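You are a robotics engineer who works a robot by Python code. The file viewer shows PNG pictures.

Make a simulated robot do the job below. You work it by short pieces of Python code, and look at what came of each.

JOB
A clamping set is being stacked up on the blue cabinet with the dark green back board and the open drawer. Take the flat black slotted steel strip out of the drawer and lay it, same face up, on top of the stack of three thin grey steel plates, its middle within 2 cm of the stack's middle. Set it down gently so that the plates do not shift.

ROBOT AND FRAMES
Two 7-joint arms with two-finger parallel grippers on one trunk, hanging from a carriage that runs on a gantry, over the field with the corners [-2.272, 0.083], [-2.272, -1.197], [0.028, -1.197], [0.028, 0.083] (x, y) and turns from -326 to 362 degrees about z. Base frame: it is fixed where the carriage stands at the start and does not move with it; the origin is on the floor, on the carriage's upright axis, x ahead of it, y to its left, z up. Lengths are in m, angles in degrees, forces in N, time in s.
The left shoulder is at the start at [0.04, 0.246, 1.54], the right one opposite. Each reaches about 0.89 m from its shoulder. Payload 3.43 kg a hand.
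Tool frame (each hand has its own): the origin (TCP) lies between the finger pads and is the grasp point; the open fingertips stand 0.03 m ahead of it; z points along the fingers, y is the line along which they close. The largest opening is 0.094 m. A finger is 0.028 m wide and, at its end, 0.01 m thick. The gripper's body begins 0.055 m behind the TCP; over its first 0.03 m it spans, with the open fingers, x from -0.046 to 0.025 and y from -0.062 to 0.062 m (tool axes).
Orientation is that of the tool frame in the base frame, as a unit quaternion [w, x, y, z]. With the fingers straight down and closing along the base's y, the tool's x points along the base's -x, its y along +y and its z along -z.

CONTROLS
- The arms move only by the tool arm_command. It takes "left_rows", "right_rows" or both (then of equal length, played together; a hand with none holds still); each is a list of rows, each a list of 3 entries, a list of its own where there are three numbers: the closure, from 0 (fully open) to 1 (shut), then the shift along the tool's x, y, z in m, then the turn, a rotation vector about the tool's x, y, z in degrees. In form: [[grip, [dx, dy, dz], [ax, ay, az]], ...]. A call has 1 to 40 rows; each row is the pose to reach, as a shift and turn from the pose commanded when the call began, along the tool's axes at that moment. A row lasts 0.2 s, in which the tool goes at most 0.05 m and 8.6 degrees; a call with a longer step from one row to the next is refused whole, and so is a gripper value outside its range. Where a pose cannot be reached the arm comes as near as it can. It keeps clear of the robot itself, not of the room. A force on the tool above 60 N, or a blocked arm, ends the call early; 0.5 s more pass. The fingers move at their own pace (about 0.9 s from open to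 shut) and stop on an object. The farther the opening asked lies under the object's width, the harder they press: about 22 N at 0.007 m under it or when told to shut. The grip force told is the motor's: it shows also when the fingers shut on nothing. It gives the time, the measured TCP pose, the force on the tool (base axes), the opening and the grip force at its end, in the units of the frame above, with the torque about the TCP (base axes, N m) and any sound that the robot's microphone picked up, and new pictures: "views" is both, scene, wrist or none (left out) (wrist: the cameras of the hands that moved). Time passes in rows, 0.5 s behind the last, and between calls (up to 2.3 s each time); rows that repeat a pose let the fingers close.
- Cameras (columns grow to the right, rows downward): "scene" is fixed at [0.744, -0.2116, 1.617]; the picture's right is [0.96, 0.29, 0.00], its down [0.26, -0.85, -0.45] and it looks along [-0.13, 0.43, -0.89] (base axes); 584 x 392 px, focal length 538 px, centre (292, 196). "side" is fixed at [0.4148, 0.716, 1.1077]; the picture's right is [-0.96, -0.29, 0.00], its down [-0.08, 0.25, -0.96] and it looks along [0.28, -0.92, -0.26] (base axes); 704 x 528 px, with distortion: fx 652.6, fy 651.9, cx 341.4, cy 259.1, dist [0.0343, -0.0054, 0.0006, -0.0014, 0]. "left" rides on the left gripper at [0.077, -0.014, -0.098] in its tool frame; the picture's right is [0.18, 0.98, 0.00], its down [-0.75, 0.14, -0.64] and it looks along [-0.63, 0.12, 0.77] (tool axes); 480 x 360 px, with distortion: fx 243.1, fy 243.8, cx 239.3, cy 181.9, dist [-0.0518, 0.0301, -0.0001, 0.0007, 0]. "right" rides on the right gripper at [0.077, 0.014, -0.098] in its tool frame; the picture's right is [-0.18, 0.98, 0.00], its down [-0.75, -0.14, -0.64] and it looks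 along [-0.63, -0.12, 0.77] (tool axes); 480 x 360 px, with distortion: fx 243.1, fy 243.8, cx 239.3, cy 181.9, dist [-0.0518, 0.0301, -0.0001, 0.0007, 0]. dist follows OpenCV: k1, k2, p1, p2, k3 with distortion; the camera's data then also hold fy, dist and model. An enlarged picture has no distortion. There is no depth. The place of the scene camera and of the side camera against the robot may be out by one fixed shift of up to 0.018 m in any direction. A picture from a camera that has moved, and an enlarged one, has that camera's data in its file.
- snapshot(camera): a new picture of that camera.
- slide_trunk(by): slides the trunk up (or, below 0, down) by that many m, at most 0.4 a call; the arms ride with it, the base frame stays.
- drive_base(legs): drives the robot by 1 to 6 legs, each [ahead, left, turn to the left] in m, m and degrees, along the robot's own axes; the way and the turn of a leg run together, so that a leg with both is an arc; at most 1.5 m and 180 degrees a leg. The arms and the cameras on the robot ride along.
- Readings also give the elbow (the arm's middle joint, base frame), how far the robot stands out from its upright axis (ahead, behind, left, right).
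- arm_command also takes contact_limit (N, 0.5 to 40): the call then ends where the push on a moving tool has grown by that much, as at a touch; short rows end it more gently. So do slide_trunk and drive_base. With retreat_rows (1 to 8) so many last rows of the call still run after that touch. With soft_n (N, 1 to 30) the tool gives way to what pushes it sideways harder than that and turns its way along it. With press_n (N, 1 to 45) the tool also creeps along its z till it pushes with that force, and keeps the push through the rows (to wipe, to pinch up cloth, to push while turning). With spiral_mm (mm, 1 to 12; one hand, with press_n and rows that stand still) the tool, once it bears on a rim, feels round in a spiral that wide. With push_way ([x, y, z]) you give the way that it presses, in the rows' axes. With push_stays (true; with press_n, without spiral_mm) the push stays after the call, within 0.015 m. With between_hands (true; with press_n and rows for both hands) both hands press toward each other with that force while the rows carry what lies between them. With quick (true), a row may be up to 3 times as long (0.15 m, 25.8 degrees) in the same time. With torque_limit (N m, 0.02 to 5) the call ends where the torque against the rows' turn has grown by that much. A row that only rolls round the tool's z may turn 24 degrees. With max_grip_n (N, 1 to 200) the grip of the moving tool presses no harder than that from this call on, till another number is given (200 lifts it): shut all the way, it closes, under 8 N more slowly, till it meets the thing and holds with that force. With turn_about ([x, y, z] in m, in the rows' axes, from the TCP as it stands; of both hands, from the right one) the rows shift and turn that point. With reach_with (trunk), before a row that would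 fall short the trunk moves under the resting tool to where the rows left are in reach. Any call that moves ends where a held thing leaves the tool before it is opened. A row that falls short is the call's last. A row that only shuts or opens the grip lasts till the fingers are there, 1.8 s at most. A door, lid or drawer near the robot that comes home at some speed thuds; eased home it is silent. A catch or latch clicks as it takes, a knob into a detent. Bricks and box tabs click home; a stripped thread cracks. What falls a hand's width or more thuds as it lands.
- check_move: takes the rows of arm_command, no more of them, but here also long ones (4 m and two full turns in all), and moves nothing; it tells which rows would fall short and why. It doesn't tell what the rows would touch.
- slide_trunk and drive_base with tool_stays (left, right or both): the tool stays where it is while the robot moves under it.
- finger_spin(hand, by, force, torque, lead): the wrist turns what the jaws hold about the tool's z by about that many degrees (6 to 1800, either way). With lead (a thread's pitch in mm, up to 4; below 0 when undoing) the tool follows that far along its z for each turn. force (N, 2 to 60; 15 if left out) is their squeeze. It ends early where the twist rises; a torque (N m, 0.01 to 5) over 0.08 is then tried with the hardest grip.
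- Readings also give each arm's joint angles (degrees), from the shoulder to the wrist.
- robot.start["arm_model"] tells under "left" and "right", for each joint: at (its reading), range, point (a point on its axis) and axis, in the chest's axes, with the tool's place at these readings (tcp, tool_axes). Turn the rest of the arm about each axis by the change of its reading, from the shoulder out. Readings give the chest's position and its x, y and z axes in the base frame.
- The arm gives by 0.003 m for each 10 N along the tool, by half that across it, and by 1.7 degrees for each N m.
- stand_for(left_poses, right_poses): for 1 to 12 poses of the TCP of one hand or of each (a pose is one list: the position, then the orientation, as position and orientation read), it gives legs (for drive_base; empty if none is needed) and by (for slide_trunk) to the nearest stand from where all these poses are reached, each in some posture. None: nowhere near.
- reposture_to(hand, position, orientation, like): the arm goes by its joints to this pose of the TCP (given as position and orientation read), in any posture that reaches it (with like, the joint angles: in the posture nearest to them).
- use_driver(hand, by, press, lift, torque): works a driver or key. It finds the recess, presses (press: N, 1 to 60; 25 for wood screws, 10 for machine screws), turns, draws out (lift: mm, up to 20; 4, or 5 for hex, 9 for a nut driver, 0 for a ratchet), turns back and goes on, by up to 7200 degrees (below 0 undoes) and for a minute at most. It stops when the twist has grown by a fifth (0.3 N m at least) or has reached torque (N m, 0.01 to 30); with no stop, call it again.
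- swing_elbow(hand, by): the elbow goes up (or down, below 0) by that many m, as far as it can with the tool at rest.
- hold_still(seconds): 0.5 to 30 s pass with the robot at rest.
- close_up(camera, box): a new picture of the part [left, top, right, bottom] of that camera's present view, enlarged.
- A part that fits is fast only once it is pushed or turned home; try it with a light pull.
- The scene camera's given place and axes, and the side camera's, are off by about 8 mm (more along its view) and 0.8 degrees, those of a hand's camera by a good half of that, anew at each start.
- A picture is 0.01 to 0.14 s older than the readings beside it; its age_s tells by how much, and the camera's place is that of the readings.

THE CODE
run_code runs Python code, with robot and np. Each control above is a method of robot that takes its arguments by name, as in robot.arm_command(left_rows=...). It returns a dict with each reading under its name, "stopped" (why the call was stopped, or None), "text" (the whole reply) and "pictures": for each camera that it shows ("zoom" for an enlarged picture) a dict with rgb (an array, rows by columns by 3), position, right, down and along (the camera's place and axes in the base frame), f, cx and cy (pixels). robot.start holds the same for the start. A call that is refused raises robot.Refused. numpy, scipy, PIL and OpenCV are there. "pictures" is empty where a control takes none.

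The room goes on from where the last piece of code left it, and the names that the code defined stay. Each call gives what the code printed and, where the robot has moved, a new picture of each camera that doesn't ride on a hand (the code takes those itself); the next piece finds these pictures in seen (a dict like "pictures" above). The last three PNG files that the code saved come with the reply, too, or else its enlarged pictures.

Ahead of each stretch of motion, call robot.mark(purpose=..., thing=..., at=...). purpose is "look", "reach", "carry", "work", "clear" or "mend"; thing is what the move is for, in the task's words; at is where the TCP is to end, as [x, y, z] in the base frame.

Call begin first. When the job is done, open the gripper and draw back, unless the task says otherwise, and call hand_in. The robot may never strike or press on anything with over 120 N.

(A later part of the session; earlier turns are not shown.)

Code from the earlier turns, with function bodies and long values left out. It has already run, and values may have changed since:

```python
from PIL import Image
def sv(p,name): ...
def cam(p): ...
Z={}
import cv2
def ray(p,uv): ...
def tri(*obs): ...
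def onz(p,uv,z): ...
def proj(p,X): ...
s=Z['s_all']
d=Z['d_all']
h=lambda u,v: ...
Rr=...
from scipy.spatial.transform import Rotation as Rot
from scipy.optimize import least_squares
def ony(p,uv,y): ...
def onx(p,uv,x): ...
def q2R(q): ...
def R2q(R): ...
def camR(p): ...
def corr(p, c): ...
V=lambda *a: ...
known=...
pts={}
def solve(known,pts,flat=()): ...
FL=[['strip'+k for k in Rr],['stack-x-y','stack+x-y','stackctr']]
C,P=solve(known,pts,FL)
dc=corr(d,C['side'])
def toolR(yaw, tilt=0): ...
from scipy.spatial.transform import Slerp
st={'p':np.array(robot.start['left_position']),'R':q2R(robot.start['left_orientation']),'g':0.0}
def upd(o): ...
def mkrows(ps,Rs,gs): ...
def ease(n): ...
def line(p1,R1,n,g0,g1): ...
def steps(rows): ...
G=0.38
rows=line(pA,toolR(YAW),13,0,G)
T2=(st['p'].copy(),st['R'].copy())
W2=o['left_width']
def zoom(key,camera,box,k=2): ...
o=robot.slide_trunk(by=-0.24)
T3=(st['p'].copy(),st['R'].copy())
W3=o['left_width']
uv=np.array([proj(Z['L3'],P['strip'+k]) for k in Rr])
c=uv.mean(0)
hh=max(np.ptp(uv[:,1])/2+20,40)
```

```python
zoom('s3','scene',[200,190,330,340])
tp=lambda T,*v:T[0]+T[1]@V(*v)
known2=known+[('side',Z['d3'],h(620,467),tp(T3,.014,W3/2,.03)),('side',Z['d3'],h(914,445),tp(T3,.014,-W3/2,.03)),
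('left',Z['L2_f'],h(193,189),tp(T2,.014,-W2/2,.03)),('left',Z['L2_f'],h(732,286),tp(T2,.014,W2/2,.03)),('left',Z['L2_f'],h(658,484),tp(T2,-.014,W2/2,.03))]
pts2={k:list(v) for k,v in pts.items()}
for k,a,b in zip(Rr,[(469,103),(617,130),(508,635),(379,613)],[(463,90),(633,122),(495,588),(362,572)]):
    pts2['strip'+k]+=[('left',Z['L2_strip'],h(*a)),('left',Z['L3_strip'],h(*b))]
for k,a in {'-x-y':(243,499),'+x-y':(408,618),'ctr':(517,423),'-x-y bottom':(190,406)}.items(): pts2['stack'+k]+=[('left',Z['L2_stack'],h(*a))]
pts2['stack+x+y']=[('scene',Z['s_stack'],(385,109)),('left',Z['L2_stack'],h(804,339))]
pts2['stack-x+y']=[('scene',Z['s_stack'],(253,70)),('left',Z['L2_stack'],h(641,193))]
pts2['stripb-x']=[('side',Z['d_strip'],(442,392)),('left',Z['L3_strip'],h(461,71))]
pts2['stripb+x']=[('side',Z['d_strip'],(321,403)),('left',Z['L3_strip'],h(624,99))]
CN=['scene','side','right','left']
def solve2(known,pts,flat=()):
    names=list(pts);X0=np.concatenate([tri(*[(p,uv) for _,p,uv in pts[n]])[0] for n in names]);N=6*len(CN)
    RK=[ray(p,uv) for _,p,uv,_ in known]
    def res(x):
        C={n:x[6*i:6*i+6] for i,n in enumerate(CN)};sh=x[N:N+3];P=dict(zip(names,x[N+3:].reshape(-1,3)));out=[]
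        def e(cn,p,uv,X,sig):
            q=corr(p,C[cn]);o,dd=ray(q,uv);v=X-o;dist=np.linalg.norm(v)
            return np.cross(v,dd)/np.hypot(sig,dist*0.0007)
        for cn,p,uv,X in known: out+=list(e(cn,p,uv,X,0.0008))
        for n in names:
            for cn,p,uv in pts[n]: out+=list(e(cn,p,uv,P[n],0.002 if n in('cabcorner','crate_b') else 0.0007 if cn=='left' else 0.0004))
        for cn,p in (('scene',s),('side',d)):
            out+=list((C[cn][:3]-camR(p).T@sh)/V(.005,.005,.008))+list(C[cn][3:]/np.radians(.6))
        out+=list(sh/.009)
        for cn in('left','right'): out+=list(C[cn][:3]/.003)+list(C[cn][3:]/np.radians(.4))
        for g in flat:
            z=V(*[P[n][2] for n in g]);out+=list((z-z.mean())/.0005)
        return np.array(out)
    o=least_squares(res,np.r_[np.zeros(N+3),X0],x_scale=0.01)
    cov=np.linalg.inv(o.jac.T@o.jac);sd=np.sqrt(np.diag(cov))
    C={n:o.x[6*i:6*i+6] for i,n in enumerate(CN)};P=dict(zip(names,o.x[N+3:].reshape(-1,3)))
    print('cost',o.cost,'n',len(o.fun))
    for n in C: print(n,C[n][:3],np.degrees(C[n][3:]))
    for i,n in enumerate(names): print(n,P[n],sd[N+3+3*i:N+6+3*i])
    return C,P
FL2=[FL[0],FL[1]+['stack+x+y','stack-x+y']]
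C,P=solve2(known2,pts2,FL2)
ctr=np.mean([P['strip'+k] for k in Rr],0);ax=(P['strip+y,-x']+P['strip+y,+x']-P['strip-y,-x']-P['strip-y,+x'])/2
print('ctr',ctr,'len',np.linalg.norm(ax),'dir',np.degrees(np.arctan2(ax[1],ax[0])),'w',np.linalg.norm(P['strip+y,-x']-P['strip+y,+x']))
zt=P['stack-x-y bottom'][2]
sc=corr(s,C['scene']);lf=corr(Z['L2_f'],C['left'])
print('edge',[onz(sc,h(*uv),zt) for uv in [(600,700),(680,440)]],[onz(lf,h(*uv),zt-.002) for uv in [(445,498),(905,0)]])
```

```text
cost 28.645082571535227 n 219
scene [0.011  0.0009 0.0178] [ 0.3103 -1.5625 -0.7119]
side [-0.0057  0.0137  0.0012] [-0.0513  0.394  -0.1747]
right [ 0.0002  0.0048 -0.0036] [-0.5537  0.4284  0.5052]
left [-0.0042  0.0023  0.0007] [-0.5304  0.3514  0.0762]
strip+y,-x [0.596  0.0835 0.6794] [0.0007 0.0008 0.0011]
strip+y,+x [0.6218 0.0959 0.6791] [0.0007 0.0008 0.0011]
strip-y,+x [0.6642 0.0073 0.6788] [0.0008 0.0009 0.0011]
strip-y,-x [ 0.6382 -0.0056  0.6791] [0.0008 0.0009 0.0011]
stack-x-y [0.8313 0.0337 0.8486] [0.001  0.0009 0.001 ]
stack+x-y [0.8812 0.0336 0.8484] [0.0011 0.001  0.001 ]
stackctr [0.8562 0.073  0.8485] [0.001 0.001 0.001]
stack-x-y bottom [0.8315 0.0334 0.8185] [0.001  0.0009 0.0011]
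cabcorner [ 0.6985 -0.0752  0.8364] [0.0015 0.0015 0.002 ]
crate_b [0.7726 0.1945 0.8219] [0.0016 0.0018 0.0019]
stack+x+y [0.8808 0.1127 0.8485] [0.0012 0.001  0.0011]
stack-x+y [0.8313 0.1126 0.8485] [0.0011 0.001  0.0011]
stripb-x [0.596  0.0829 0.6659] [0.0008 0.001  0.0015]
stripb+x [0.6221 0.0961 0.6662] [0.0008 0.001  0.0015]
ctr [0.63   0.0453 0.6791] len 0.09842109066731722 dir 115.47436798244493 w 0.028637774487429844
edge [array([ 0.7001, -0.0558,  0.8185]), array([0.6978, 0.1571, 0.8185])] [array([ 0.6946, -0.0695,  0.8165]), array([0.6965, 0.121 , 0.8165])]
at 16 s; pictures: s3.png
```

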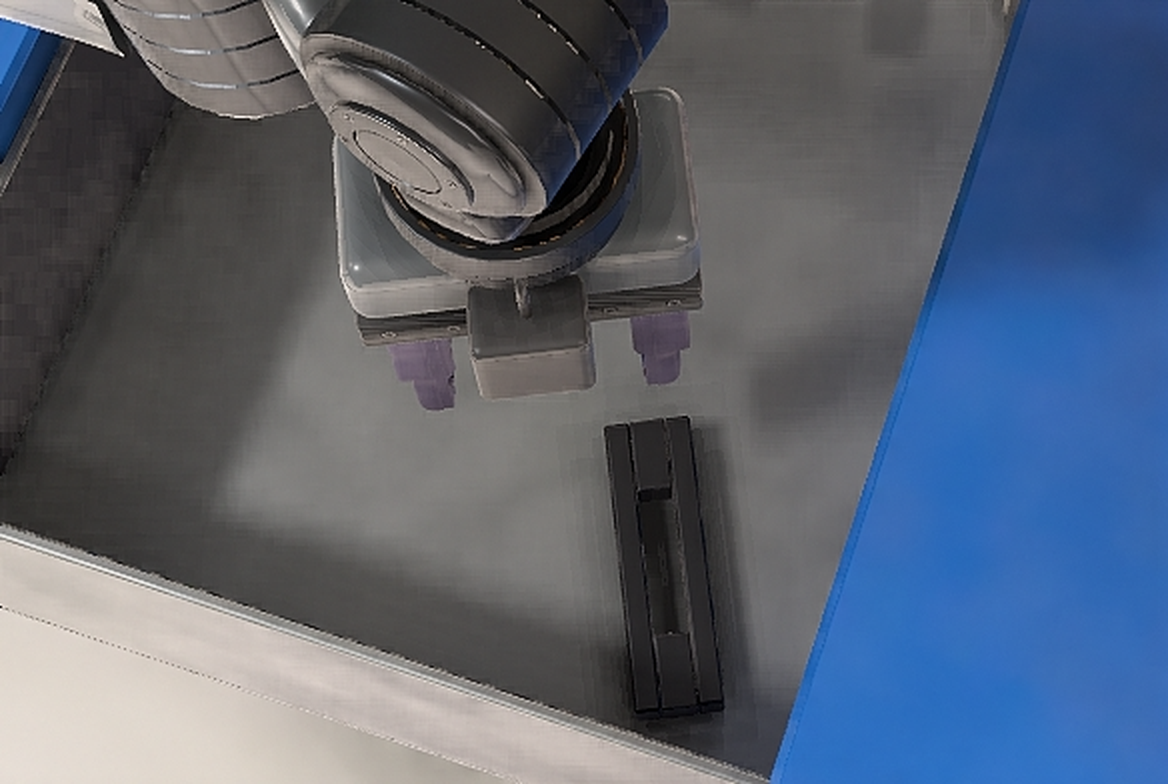

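```python
YAW=115.47-180
pG=V(ctr[0],ctr[1],0.6988);RG=toolR(YAW)
n=13;u=ease(n);t=np.arange(1,n+1)/n
w=0.5*(1-np.cos(np.pi*np.clip(t/0.66,0,1)))
ps=[np.r_[st['p'][:2]+(pG[:2]-st['p'][:2])*b,st['p'][2]+(pG[2]-st['p'][2])*a] for a,b in zip(u,w)]
Rs=Slerp([0,1],Rot.from_matrix([st['R'],RG]))(w).as_matrix()
rows=mkrows(ps,Rs,[G]*n);print(steps(rows));print(np.array(ps))
ck=robot.check_move(left_rows=rows)['text'];print(ck)
if 'every row is in reach' in ck:
    robot.mark(purpose='reach',thing='flat black slotted steel strip',at=[float(x) for x in pG])
    o=robot.arm_command(left_rows=rows,views='wrist');upd(o);print(o['text'])
    T4=(st['p'].copy(),st['R'].copy())
    zoom('L4','left',[130,20,370,220])
    zoom('d4','side',[270,380,400,490])
```

```text
(np.float64(0.015433316353612333), np.float64(0.08424051330026361))
[[0.5915 0.0661 0.8126]
 [0.5953 0.064  0.8077]
 [0.6011 0.0609 0.7998]
 [0.608  0.0572 0.7894]
 [0.6152 0.0533 0.777 ]
 [0.6218 0.0497 0.7635]
 [0.6268 0.047  0.7496]
 [0.6296 0.0455 0.7361]
 [0.63   0.0453 0.7237]
 [0.63   0.0453 0.7133]
 [0.63   0.0453 0.7054]
 [0.63   0.0453 0.7005]
 [0.63   0.0453 0.6988]]
every row is in reach
t: 18.5
left_position: [0.637, 0.0468, 0.7075]
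left_orientation: [0.006, 0.532, 0.846, 0.01]
left_contact_force: [-0.6, 0.6, 21.2]
left_ft_torque: [0.32, -0.64, 0.04]
left_width: 0.0577
left_grip_force: 0.2
left_joint angles: [-2.5, 0.0, 54.0, 85.8, -12.0, -83.2, -46.1]
left_elbow: [0.2797, 0.0973, 0.9647]
right_position: [0.1606, -0.5333, 0.8513]
right_orientation: [0.001, 0.501, 0.865, 0.001]
right_contact_force: [0.2, 0.8, -0.3]
right_ft_torque: [-0.01, -0.01, 0.02]
right_width: 0.0943
right_grip_force: 0.1
right_joint angles: [19.0, -3.4, -11.7, 83.1, 2.7, -102.5, 9.5]
right_elbow: [-0.0803, -0.2612, 0.997]
left joints allow a turn about the tool's z of: [240.0, -360.0]
trunk travel left (down, up): [-0.453, 0.328]
robot x, y, heading: [0.0197, -0.0006, -60.2]
stands out: [0.578, 0.094, 0.608, 0.306]
chest position: [0.0216, 0.0005, 1.3029]
chest axes: [[0.4968, -0.8678, 0.0006], [0.8678, 0.4968, 0.0015], [-0.0016, -0.0002, 1.0]]
at 19 s; pictures: scene, side, L4.png, d4.png
```

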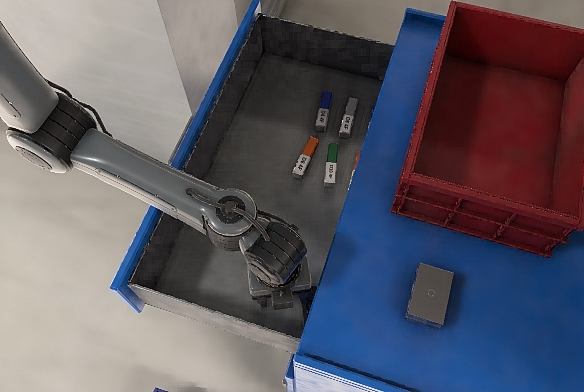

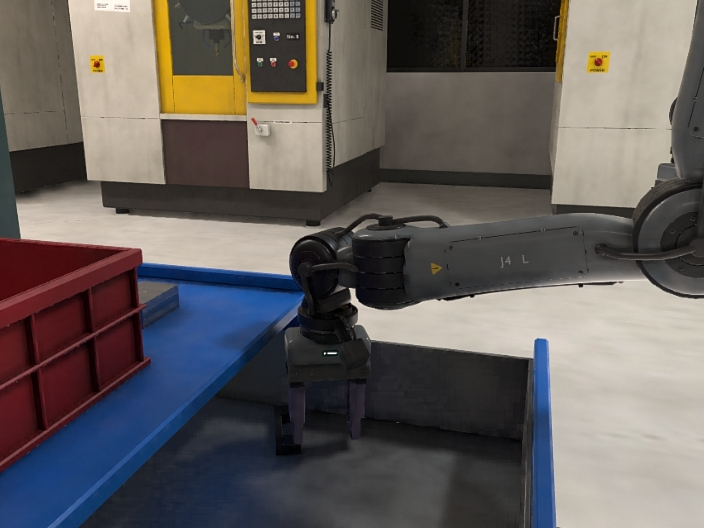

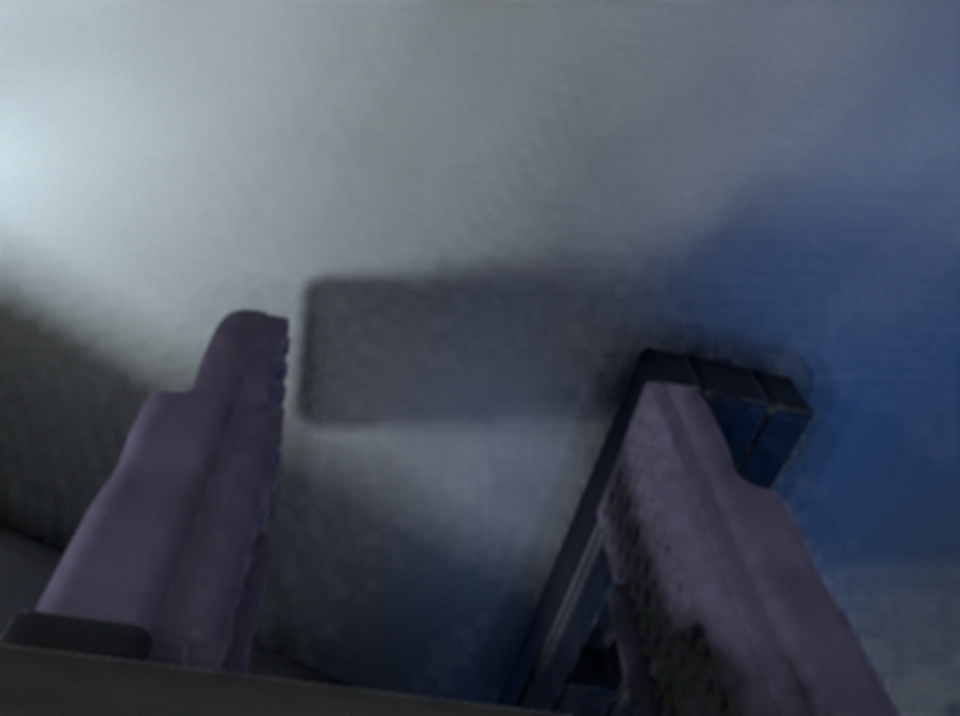

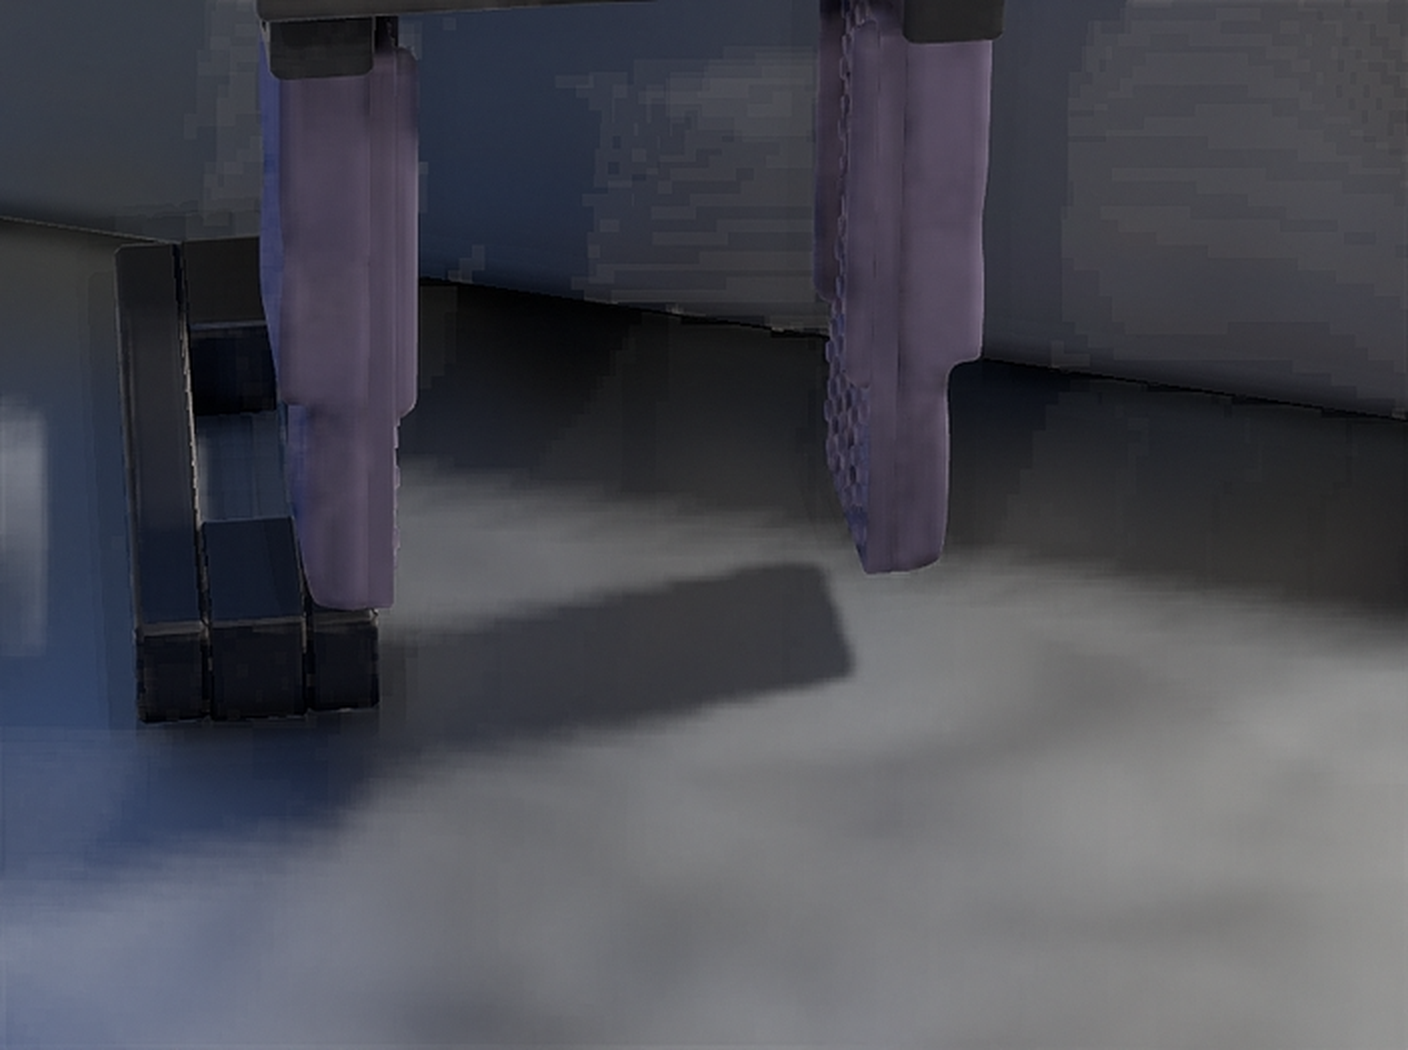

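```python
zoom('s4','scene',[250,255,350,355])
zoom('L4b','left',[240,100,360,215])
zoom('d4b','side',[250,280,400,470])
d4=corr(Z['d4'],C['side']);L4=corr(Z['L4'],C['left'])
for nm,a,b in [('top +y+x',(136,625),(812,411)),('bot +y+x',(140,722),(787,378)),('bot +y-x',(379,707),(644,348))]:
    print(nm,tri((d4,h(*a)),(L4,h(*b))))
for nm,a in [('+y+x',(136,625)),('+y-x',(378,612)),('-y+x',(116,249))]: print(nm,onz(d4,h(*a),0.679))
print('fingertip',tp(T4,.014,W3/2,.03),proj(d4,tp(T4,.014,W3/2,.03))*2)
dn=corr(seen['side'],C['side'])
print('drawer front',onz(dc,(545,340),0.787),onz(dn,(541,339),0.787))
```

```text
top +y+x (array([0.6842, 0.085 , 0.6789]), [0.0008, 0.0008])
bot +y+x (array([0.6844, 0.0847, 0.6655]), [0.0004, 0.0004])
bot +y-x (array([0.6577, 0.074 , 0.6666]), [0.0004, 0.0004])
+y+x [0.6851 0.0844 0.679 ]
+y-x [0.6576 0.073  0.679 ]
-y+x [ 0.7237 -0.0042  0.679 ]
fingertip [0.6576 0.0722 0.6782] [380.3008 614.246 ]
drawer front [ 0.3891 -0.0654  0.787 ] [ 0.3942 -0.0719  0.787 ]
at 19 s; pictures: s4.png, L4b.png, d4b.png
```

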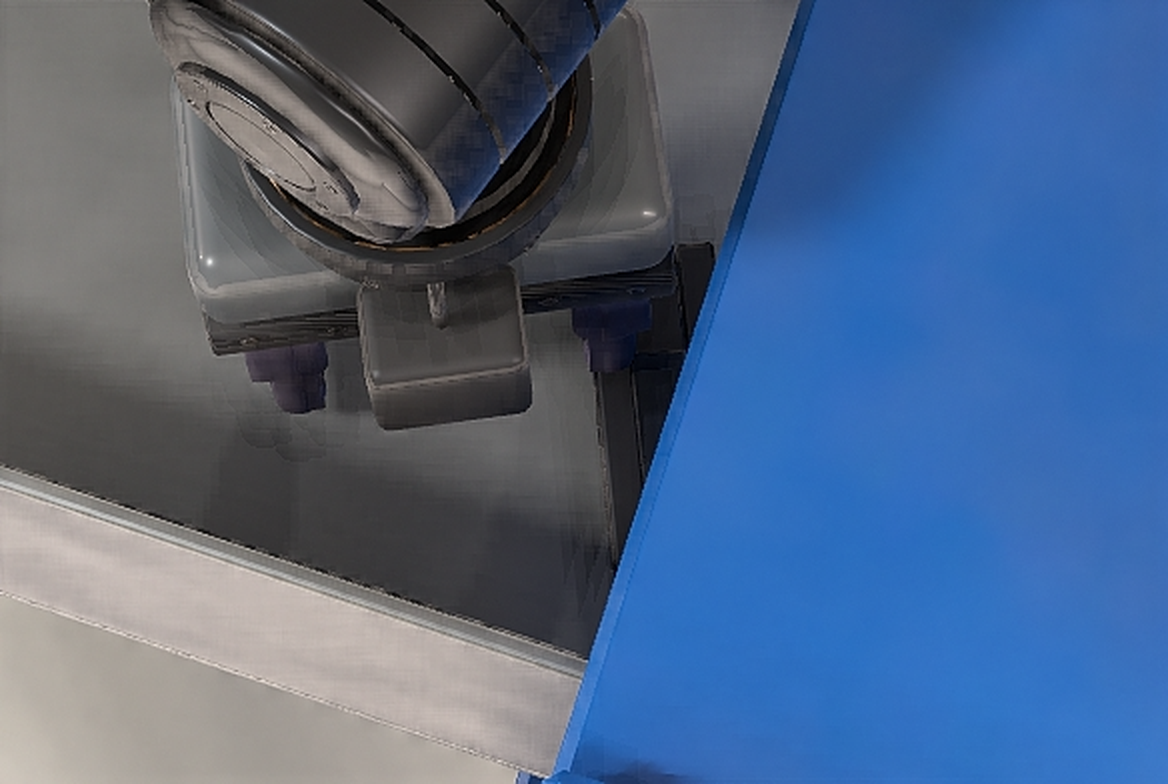

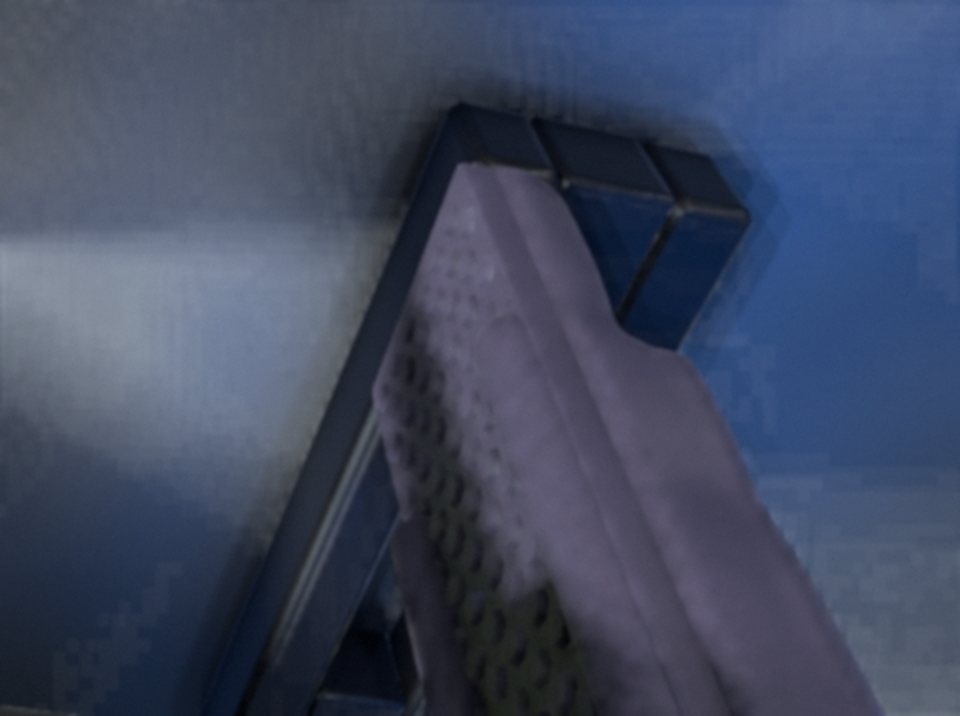

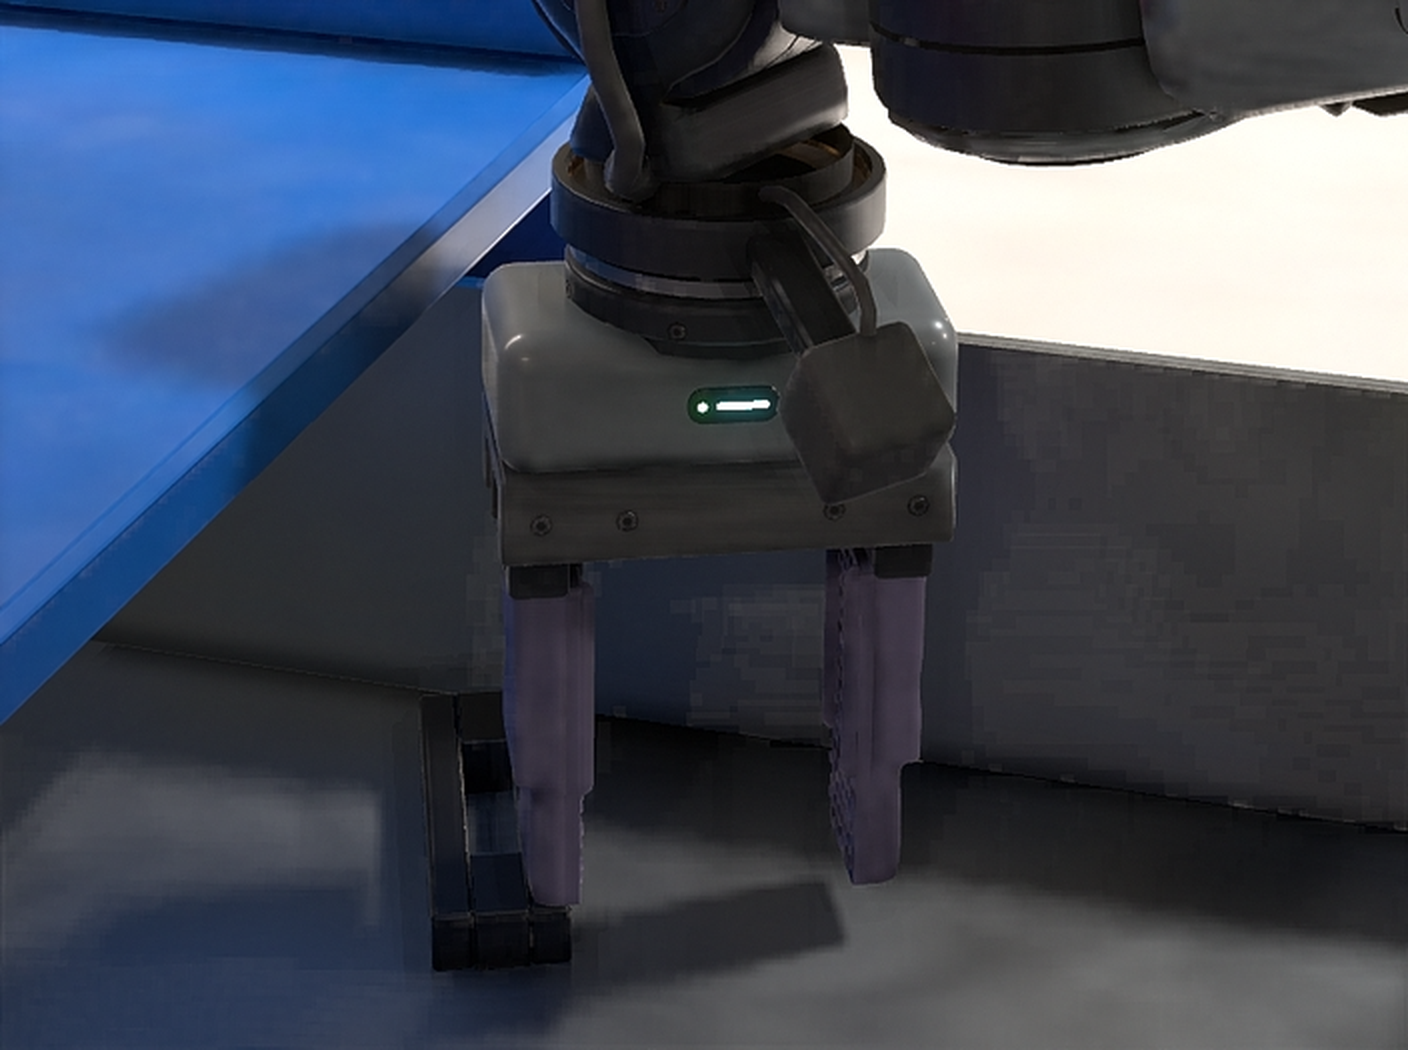

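```python
def xz(*obs):
    A=[];b=[]
    for p,uv in obs:
        o,dd=ray(p,uv);n=V(dd[2],-dd[0]);n/=np.linalg.norm(n);A.append(n);b.append(n@o[[0,2]])
    x,r,_,_=np.linalg.lstsq(np.array(A),np.array(b),rcond=None);return x,np.array(A)@x-b
d3=corr(Z['d3'],C['side']);lf=corr(Z['L2_f'],C['left']);rc=corr(Z['r_cab'],C['right']);s4=corr(Z['s4'],C['scene']);l3=corr(Z['L3'],C['left'])
print('lower edge',xz((d3,h(0,533)),(d3,h(322,224)),(lf,h(868,0)),(lf,h(607,290)),(rc,h(425,246)),(rc,h(940,157))))
print('upper edge',xz((d3,h(0,455)),(lf,h(903,0)),(rc,h(440,268)),(s4,h(797,0)),(s4,h(555,770))))
print('wall foot',[onz(l3,h(*uv),0.666) for uv in [(30,90),(390,297),(570,395)]],[onz(lf,h(*uv),0.666) for uv in [(210,5),(600,283)]],[onz(d3,h(*uv),0.666) for uv in [(340,638),(1400,797)]])
sn=corr(seen['scene'],C['scene'])
print('tubes',[onz(sn,uv,0.68) for uv in [(297,177),(330,185),(352,188)]])
e0=onz(d4,h(136,625),0.679);e1=onz(d4,h(378,612),0.679);e2=onz(d4,h(116,249),0.679)
print('near long edge (scene)',[onz(s4,h(*uv),0.679) for uv in [(597,378),(613,560)]],'corner',onz(s4,h(711,243),0.679))
L4b=corr(Z['L4b'],C['left'])
print('bottom long edge (hand)',[onz(L4b,h(*uv),0.666) for uv in [(455,104),(205,705)]])
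```

```text
lower edge (array([0.6934, 0.8057]), array([-0.    , -0.0001,  0.0002, -0.0003,  0.0005, -0.0003]))
upper edge (array([0.6963, 0.8178]), array([-0.0005, -0.0007,  0.0012, -0.0005,  0.0005]))
wall foot [array([ 0.4039, -0.0297,  0.666 ]), array([ 0.5921, -0.0314,  0.666 ]), array([ 0.735 , -0.0287,  0.666 ])] [array([ 0.5625, -0.0293,  0.666 ]), array([ 0.7488, -0.0303,  0.666 ])] [array([ 0.7203, -0.0332,  0.666 ]), array([ 0.4629, -0.0328,  0.666 ])]
tubes [array([0.5832, 0.2832, 0.68  ]), array([0.6497, 0.2859, 0.68  ]), array([0.692 , 0.2926, 0.68  ])]
near long edge (scene) [array([0.6692, 0.0469, 0.679 ]), array([0.685 , 0.0095, 0.679 ])] corner [0.6841 0.0845 0.679 ]
bottom long edge (hand) [array([0.6586, 0.0738, 0.666 ]), array([ 0.6944, -0.0101,  0.666 ])]
at 19 s; pictures: none, as the robot has not moved
```

```python
def boxpts(x0,x1,y0,y1,z0,z1,n=7):
    g=np.array(np.meshgrid(np.linspace(x0,x1,n),np.linspace(y0,y1,n),np.linspace(z0,z1,n+4))).reshape(3,-1).T;return g
def cylpts(r,z0,z1):
    a=np.linspace(0,2*np.pi,32);return np.array([[r*np.cos(t),r*np.sin(t),z] for t in a for z in np.linspace(z0,z1,9)])
def hand(w):
    H={'body':boxpts(-.025,.025,-.049,.049,-.11,-.055),'box':boxpts(-.046,-.025,-.017,.017,-.098,-.058),'flange':cylpts(.037,-.145,-.108),'wrist':cylpts(.058,-.235,-.145),
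       'cam':boxpts(.055,.11,-.04,.01,-.135,-.082)}
    for sg,nm in((1,'f+'),(-1,'f-')):
        H[nm]=np.r_[boxpts(-.014,.014,sg*w/2,sg*(w/2+.01),0.005,.03),boxpts(-.015,.015,sg*w/2,sg*(w/2+.015),-.068,0.005)]
    return H
def dbox(X,lo,hi):
    q=np.maximum(np.array(lo)-X,X-np.array(hi));return np.linalg.norm(np.maximum(q,0),axis=1)+np.minimum(q.max(1),0)
ENV={'slab':((.693,-.075,.802),(1.3,.62,.8185)),'lip':((.695,-.078,.8185),(1.3,-.058,.838)),'wall':((.39,-.04,.66),(.9,-.031,.777)),'floor':((.39,-.04,.6),(.9,.6,.666)),'front':((.385,-.08,.64),(.405,.62,.79)),
     'crate':((.77,.192,.8185),(1.05,.56,.942)),'tubes':((.57,.275,.666),(.8,.5,.685)),'stack':((.8313,.0337,.8185),(.8812,.1127,.8485))}
def clear(p,R,w,extra=None):
    out={}
    H=hand(w)
    if extra is not None: H['strip']=extra
    for k,pt in H.items():
        X=p+pt@R.T
        for e,(lo,hi) in ENV.items():
            dd=dbox(X,lo,hi).min()
            if e not in out or dd<out[e][0]: out[e]=(round(float(dd),4),k)
    return out
def dstrip(p,R,w,c,ang):
    Rz=Rot.from_euler('z',ang,degrees=True).as_matrix();o={}
    for k in('f+','f-','body','cam'):
        X=(p+hand(w)[k]@R.T-V(c[0],c[1],0))@Rz;o[k]=round(float(dbox(X,(-.0495,-.0145,.666),(.0495,.0145,.6795)).min()),4)
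    return o
def grasp(c,ang,th,dy,dlat,sOff,gap=0.0025):
    A=np.radians(ang+dy);a=V(np.cos(A),np.sin(A),0);cc=V(np.sin(A),-np.cos(A),0);t=np.radians(th)
    z=-(np.sin(t)*a+np.cos(t)*V(0,0,1));R=np.array([np.cross(cc,z),cc,z]).T
    apex=V(c[0],c[1],0.666+gap)+sOff*a-dlat*cc
    return apex-R@V(.014,0,.03),R,a,cc
c2=V(.6906,.0337);ang2=113.2
for th,dy,dl,w in [(35,8,.02,.086),(40,8,.02,.086),(42,8,.015,.076),(45,8,.012,.07),(45,5,.015,.074),(45,0,.015,.074),(45,8,.005,.06),(48,5,.005,.06),(50,0,.005,.06)]:
    p,R,a,cc=grasp(c2,ang2,th,dy,dl,.004)
    print(th,dy,dl,p,{k:v for k,v in clear(p,R,w).items() if k in('slab','wall','floor','tubes')},dstrip(p,R,w,c2,ang2), 'back 3cm',clear(p-R[:,2]*.03,R,w)['slab'])
```

```text
35 8 0.02 [0.6684 0.0317 0.7011] {'slab': (0.0032, 'body'), 'wall': (0.0107, 'f-'), 'floor': (0.0025, 'f-'), 'tubes': (0.114, 'cam')} {'f+': 0.0066, 'f-': 0.0455, 'body': 0.0535, 'cam': 0.0766} back 3cm (0.0038, 'body')
40 8 0.02 [0.667  0.0341 0.7005] {'slab': (0.0105, 'body'), 'wall': (0.012, 'f-'), 'floor': (0.0025, 'f-'), 'tubes': (0.1016, 'cam')} {'f+': 0.0064, 'f-': 0.046, 'body': 0.0498, 'cam': 0.0744} back 3cm (0.0104, 'body')
42 8 0.015 [0.6707 0.0376 0.7002] {'slab': (0.0095, 'body'), 'wall': (0.0177, 'f-'), 'floor': (0.0025, 'f-'), 'tubes': (0.0948, 'cam')} {'f+': 0.0063, 'f-': 0.0364, 'body': 0.0487, 'cam': 0.0736} back 3cm (0.0097, 'body')
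45 8 0.012 [0.6724 0.0406 0.6996] {'slab': (0.012, 'body'), 'wall': (0.0217, 'f-'), 'floor': (0.0025, 'f-'), 'tubes': (0.0872, 'cam')} {'f+': 0.0062, 'f-': 0.0308, 'body': 0.0465, 'cam': 0.0727} back 3cm (0.0119, 'body')
45 5 0.015 [0.6701 0.0401 0.6996] {'slab': (0.0106, 'body'), 'wall': (0.0215, 'f-'), 'floor': (0.0025, 'f-'), 'tubes': (0.0839, 'cam')} {'f+': 0.0061, 'f-': 0.0366, 'body': 0.0467, 'cam': 0.0731} back 3cm (0.0103, 'body')
45 0 0.015 [0.6708 0.0419 0.6996] {'slab': (0.007, 'wrist'), 'wall': (0.0258, 'f-'), 'floor': (0.0025, 'f-'), 'tubes': (0.0771, 'cam')} {'f+': 0.0075, 'f-': 0.0375, 'body': 0.047, 'cam': 0.0739} back 3cm (0.0033, 'body')
45 8 0.005 [0.6784 0.0442 0.6996] {'slab': (0.0079, 'body'), 'wall': (0.0279, 'f-'), 'floor': (0.0025, 'f-'), 'tubes': (0.0839, 'cam')} {'f+': 0.0081, 'f-': 0.019, 'body': 0.0464, 'cam': 0.0728} back 3cm (0.0069, 'body')
48 5 0.005 [0.6782 0.0463 0.699 ] {'slab': (0.0111, 'body'), 'wall': (0.0304, 'f-'), 'floor': (0.0025, 'f-'), 'tubes': (0.0742, 'cam')} {'f+': 0.009, 'f-': 0.0198, 'body': 0.0449, 'cam': 0.0723} back 3cm (0.0073, 'body')
50 0 0.005 [0.6789 0.0483 0.6985] {'slab': (0.0025, 'wrist'), 'wall': (0.0341, 'f-'), 'floor': (0.001, 'cam'), 'tubes': (0.0648, 'cam')} {'f+': 0.0105, 'f-': 0.0205, 'body': 0.0442, 'cam': 0.0729} back 3cm (0.0022, 'body')
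at 19 s; pictures: none, as the robot has not moved
```

```python
st['p']=pG.copy();st['R']=RG.copy()   # rows count from the commanded pose
WO=0.08;G2=1-WO/0.094
pG2,RG2,a2,cc2=grasp(c2,ang2,44,8,.016,.004)
pPre=pG2-0.04*RG2[:,2]
print(pG2,pPre,clear(pG2,RG2,WO),dstrip(pG2,RG2,WO,c2,ang2))
def bez(Pts,u):
    Pts=np.array(Pts);from math import comb;n=len(Pts)-1
    return sum(comb(n,i)*(u[:,None]**i)*((1-u[:,None])**(n-i))*Pts[i] for i in range(n+1))
n=16;t=np.arange(1,n+1)/n;u=ease(n)
u=0.5*u+0.5*np.sin(t*np.pi/2)
ps=bez([pG,pG+V(-.003,0,.045),V(.615,.06,.745),V(.625,.075,.742),pPre],u)
w=0.5*(1-np.cos(np.pi*np.clip((t-0.12)/0.8,0,1)))
Rs=Slerp([0,1],Rot.from_matrix([RG,RG2]))(w).as_matrix();gs=G+(G2-G)*np.clip((t-.25)/.5,0,1)
for p,R,g in zip(ps,Rs,gs):
    cl=clear(p,R,.094*(1-g));print(p,round(g,2),{k:cl[k] for k in('slab','wall','floor')},dstrip(p,R,.094*(1-g),c2,ang2)['f+'])
rows=mkrows(ps,Rs,gs);print(steps(rows))
print(robot.check_move(left_rows=rows)['text'])
print(robot.check_move(left_rows=rows+mkrows([pG2],[RG2],[G2]))['text'])
d4b=corr(Z['d4b'],C['side']);im=np.array(Image.open('d4b.png'))
for k,pt in hand(W3).items():
    for X in (T4[0]+pt@T4[1].T)[::3]:
        uv=proj(d4b,X)*2;cv2.circle(im,(int(uv[0]),int(uv[1])),1,(255,255,0) if k=='cam' else (0,255,0),-1)
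Image.fromarray(im).save('model.png')
```

```text
[0.6693 0.038  0.6998] [0.6549 0.0618 0.7286] {'slab': (0.0134, 'body'), 'lip': (0.1126, 'box'), 'wall': (0.0167, 'f-'), 'floor': (0.0025, 'f-'), 'front': (0.1386, 'wrist'), 'crate': (0.1104, 'wrist'), 'tubes': (0.0911, 'cam'), 'stack': (0.1445, 'body')} {'f+': 0.0072, 'f-': 0.0395, 'body': 0.0473, 'cam': 0.0729}
[0.6293 0.0455 0.7077] 0.38 {'slab': (0.0088, 'body'), 'wall': (0.0277, 'box'), 'floor': (0.0117, 'f+')} -0.0018
[0.6281 0.0464 0.7165] 0.38 {'slab': (0.0099, 'body'), 'wall': (0.0286, 'box'), 'floor': (0.0205, 'f-')} 0.007
[0.6267 0.048  0.7243] 0.38 {'slab': (0.0118, 'body'), 'wall': (0.0314, 'box'), 'floor': (0.0281, 'f-')} 0.0147
[0.6252 0.0503 0.7307] 0.38 {'slab': (0.0145, 'body'), 'wall': (0.0377, 'box'), 'floor': (0.034, 'f-')} 0.0209
[0.6241 0.0533 0.7356] 0.35 {'slab': (0.0173, 'body'), 'wall': (0.0461, 'box'), 'floor': (0.0381, 'f-')} 0.0256
[0.6236 0.0566 0.7387] 0.32 {'slab': (0.0198, 'body'), 'wall': (0.0518, 'f-'), 'floor': (0.0404, 'f-')} 0.0286
[0.6242 0.06   0.7402] 0.29 {'slab': (0.0213, 'body'), 'wall': (0.0523, 'f-'), 'floor': (0.0413, 'f-')} 0.0299
[0.626  0.0629 0.7405] 0.26 {'slab': (0.0223, 'body'), 'wall': (0.0523, 'f-'), 'floor': (0.041, 'f-')} 0.0295
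[0.629  0.0651 0.7396] 0.24 {'slab': (0.0222, 'body'), 'wall': (0.0516, 'f-'), 'floor': (0.0401, 'f-')} 0.0282
[0.6332 0.0663 0.738 ] 0.21 {'slab': (0.0212, 'body'), 'wall': (0.0502, 'f-'), 'floor': (0.0387, 'f-')} 0.0262
[0.638  0.0664 0.736 ] 0.18 {'slab': (0.0198, 'body'), 'wall': (0.0482, 'f-'), 'floor': (0.0371, 'f-')} 0.0242
[0.6431 0.0657 0.7338] 0.15 {'slab': (0.0184, 'body'), 'wall': (0.0456, 'f-'), 'floor': (0.0355, 'f-')} 0.0224
[0.6477 0.0645 0.7317] 0.15 {'slab': (0.0169, 'body'), 'wall': (0.0437, 'f-'), 'floor': (0.034, 'f-')} 0.0207
[0.6515 0.0632 0.7301] 0.15 {'slab': (0.0154, 'body'), 'wall': (0.0419, 'f-'), 'floor': (0.0327, 'f-')} 0.0193
[0.654  0.0622 0.729 ] 0.15 {'slab': (0.0141, 'body'), 'wall': (0.0408, 'f-'), 'floor': (0.0317, 'f-')} 0.0186
[0.6549 0.0618 0.7286] 0.15 {'slab': (0.0135, 'body'), 'wall': (0.0405, 'f-'), 'floor': (0.0313, 'f-')} 0.0184
(np.float64(0.008987135062007774), np.float64(5.424003046639954))
every row is in reach
every row is in reach
at 19 s; pictures: scene, side, model.png
```

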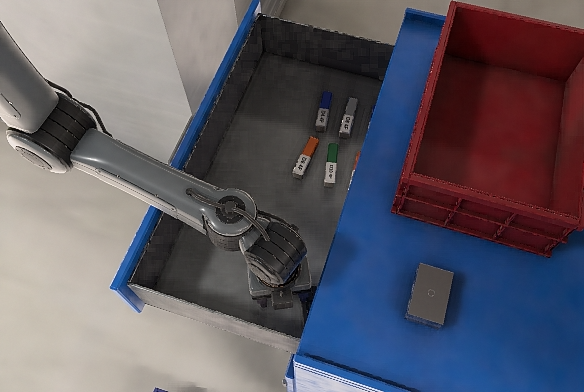

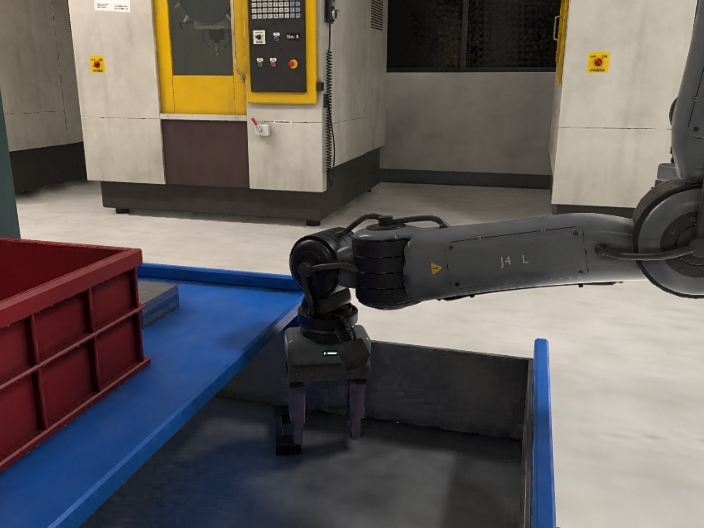

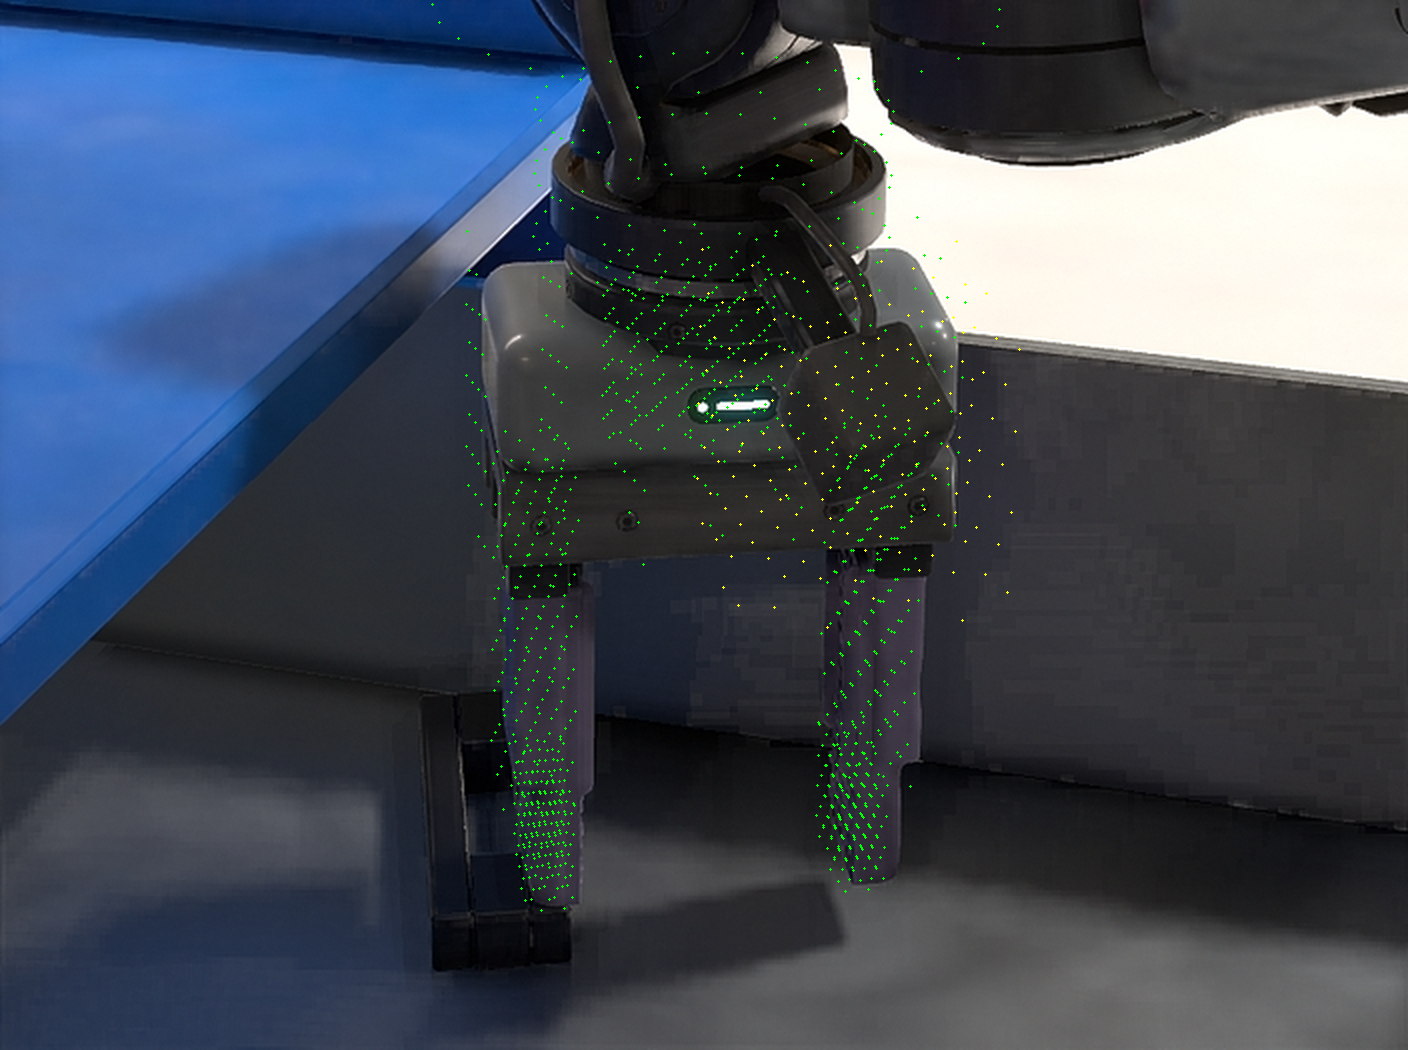

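```python
robot.mark(purpose='mend',thing='flat black slotted steel strip',at=[float(x) for x in pPre])
o=robot.arm_command(left_rows=rows,views='wrist');upd(o);print(o['text'])
T5=(st['p'].copy(),st['R'].copy());W5=o['left_width']
print('err',st['p']-pPre,np.degrees(Rot.from_matrix(RG2.T@st['R']).as_rotvec()))
zoom('L5','left',[150,20,370,185])
zoom('d5','side',[240,350,380,480])
zoom('s5','scene',[230,220,350,350])
```

```text
t: 22.1
left_position: [0.6561, 0.063, 0.7284]
left_orientation: [0.326, 0.456, 0.807, -0.185]
left_contact_force: [0.1, 0.3, 0.1]
left_ft_torque: [-0.04, -0.02, -0.01]
left_width: 0.0796
left_grip_force: 0.1
left_joint angles: [38.7, 3.6, 132.1, 82.3, -44.6, -87.0, -86.4]
left_elbow: [0.3896, -0.0595, 1.0226]
right_position: [0.157, -0.5335, 0.8517]
right_orientation: [0.0, 0.501, 0.865, 0.0]
right_contact_force: [0.4, -0.1, -0.7]
right_ft_torque: [0.0, -0.01, 0.01]
right_width: 0.0943
right_grip_force: 0.1
right_joint angles: [19.1, -3.4, -11.7, 83.6, 2.7, -103.0, 9.5]
right_elbow: [-0.0775, -0.2668, 0.9885]
left joints allow a turn about the tool's z of: [240.0, -360.0]
trunk travel left (down, up): [-0.453, 0.328]
robot x, y, heading: [0.0196, -0.0006, -60.2]
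stands out: [0.577, 0.094, 0.636, 0.307]
chest position: [0.0217, 0.0007, 1.3002]
chest axes: [[0.4968, -0.8679, 0.0001], [0.8679, 0.4968, -0.0001], [0.0, 0.0001, 1.0]]
err [ 0.0012  0.0012 -0.0002] [ 0.169  -0.0353  0.0695]
at 22 s; pictures: scene, side, L5.png, d5.png, s5.png
```

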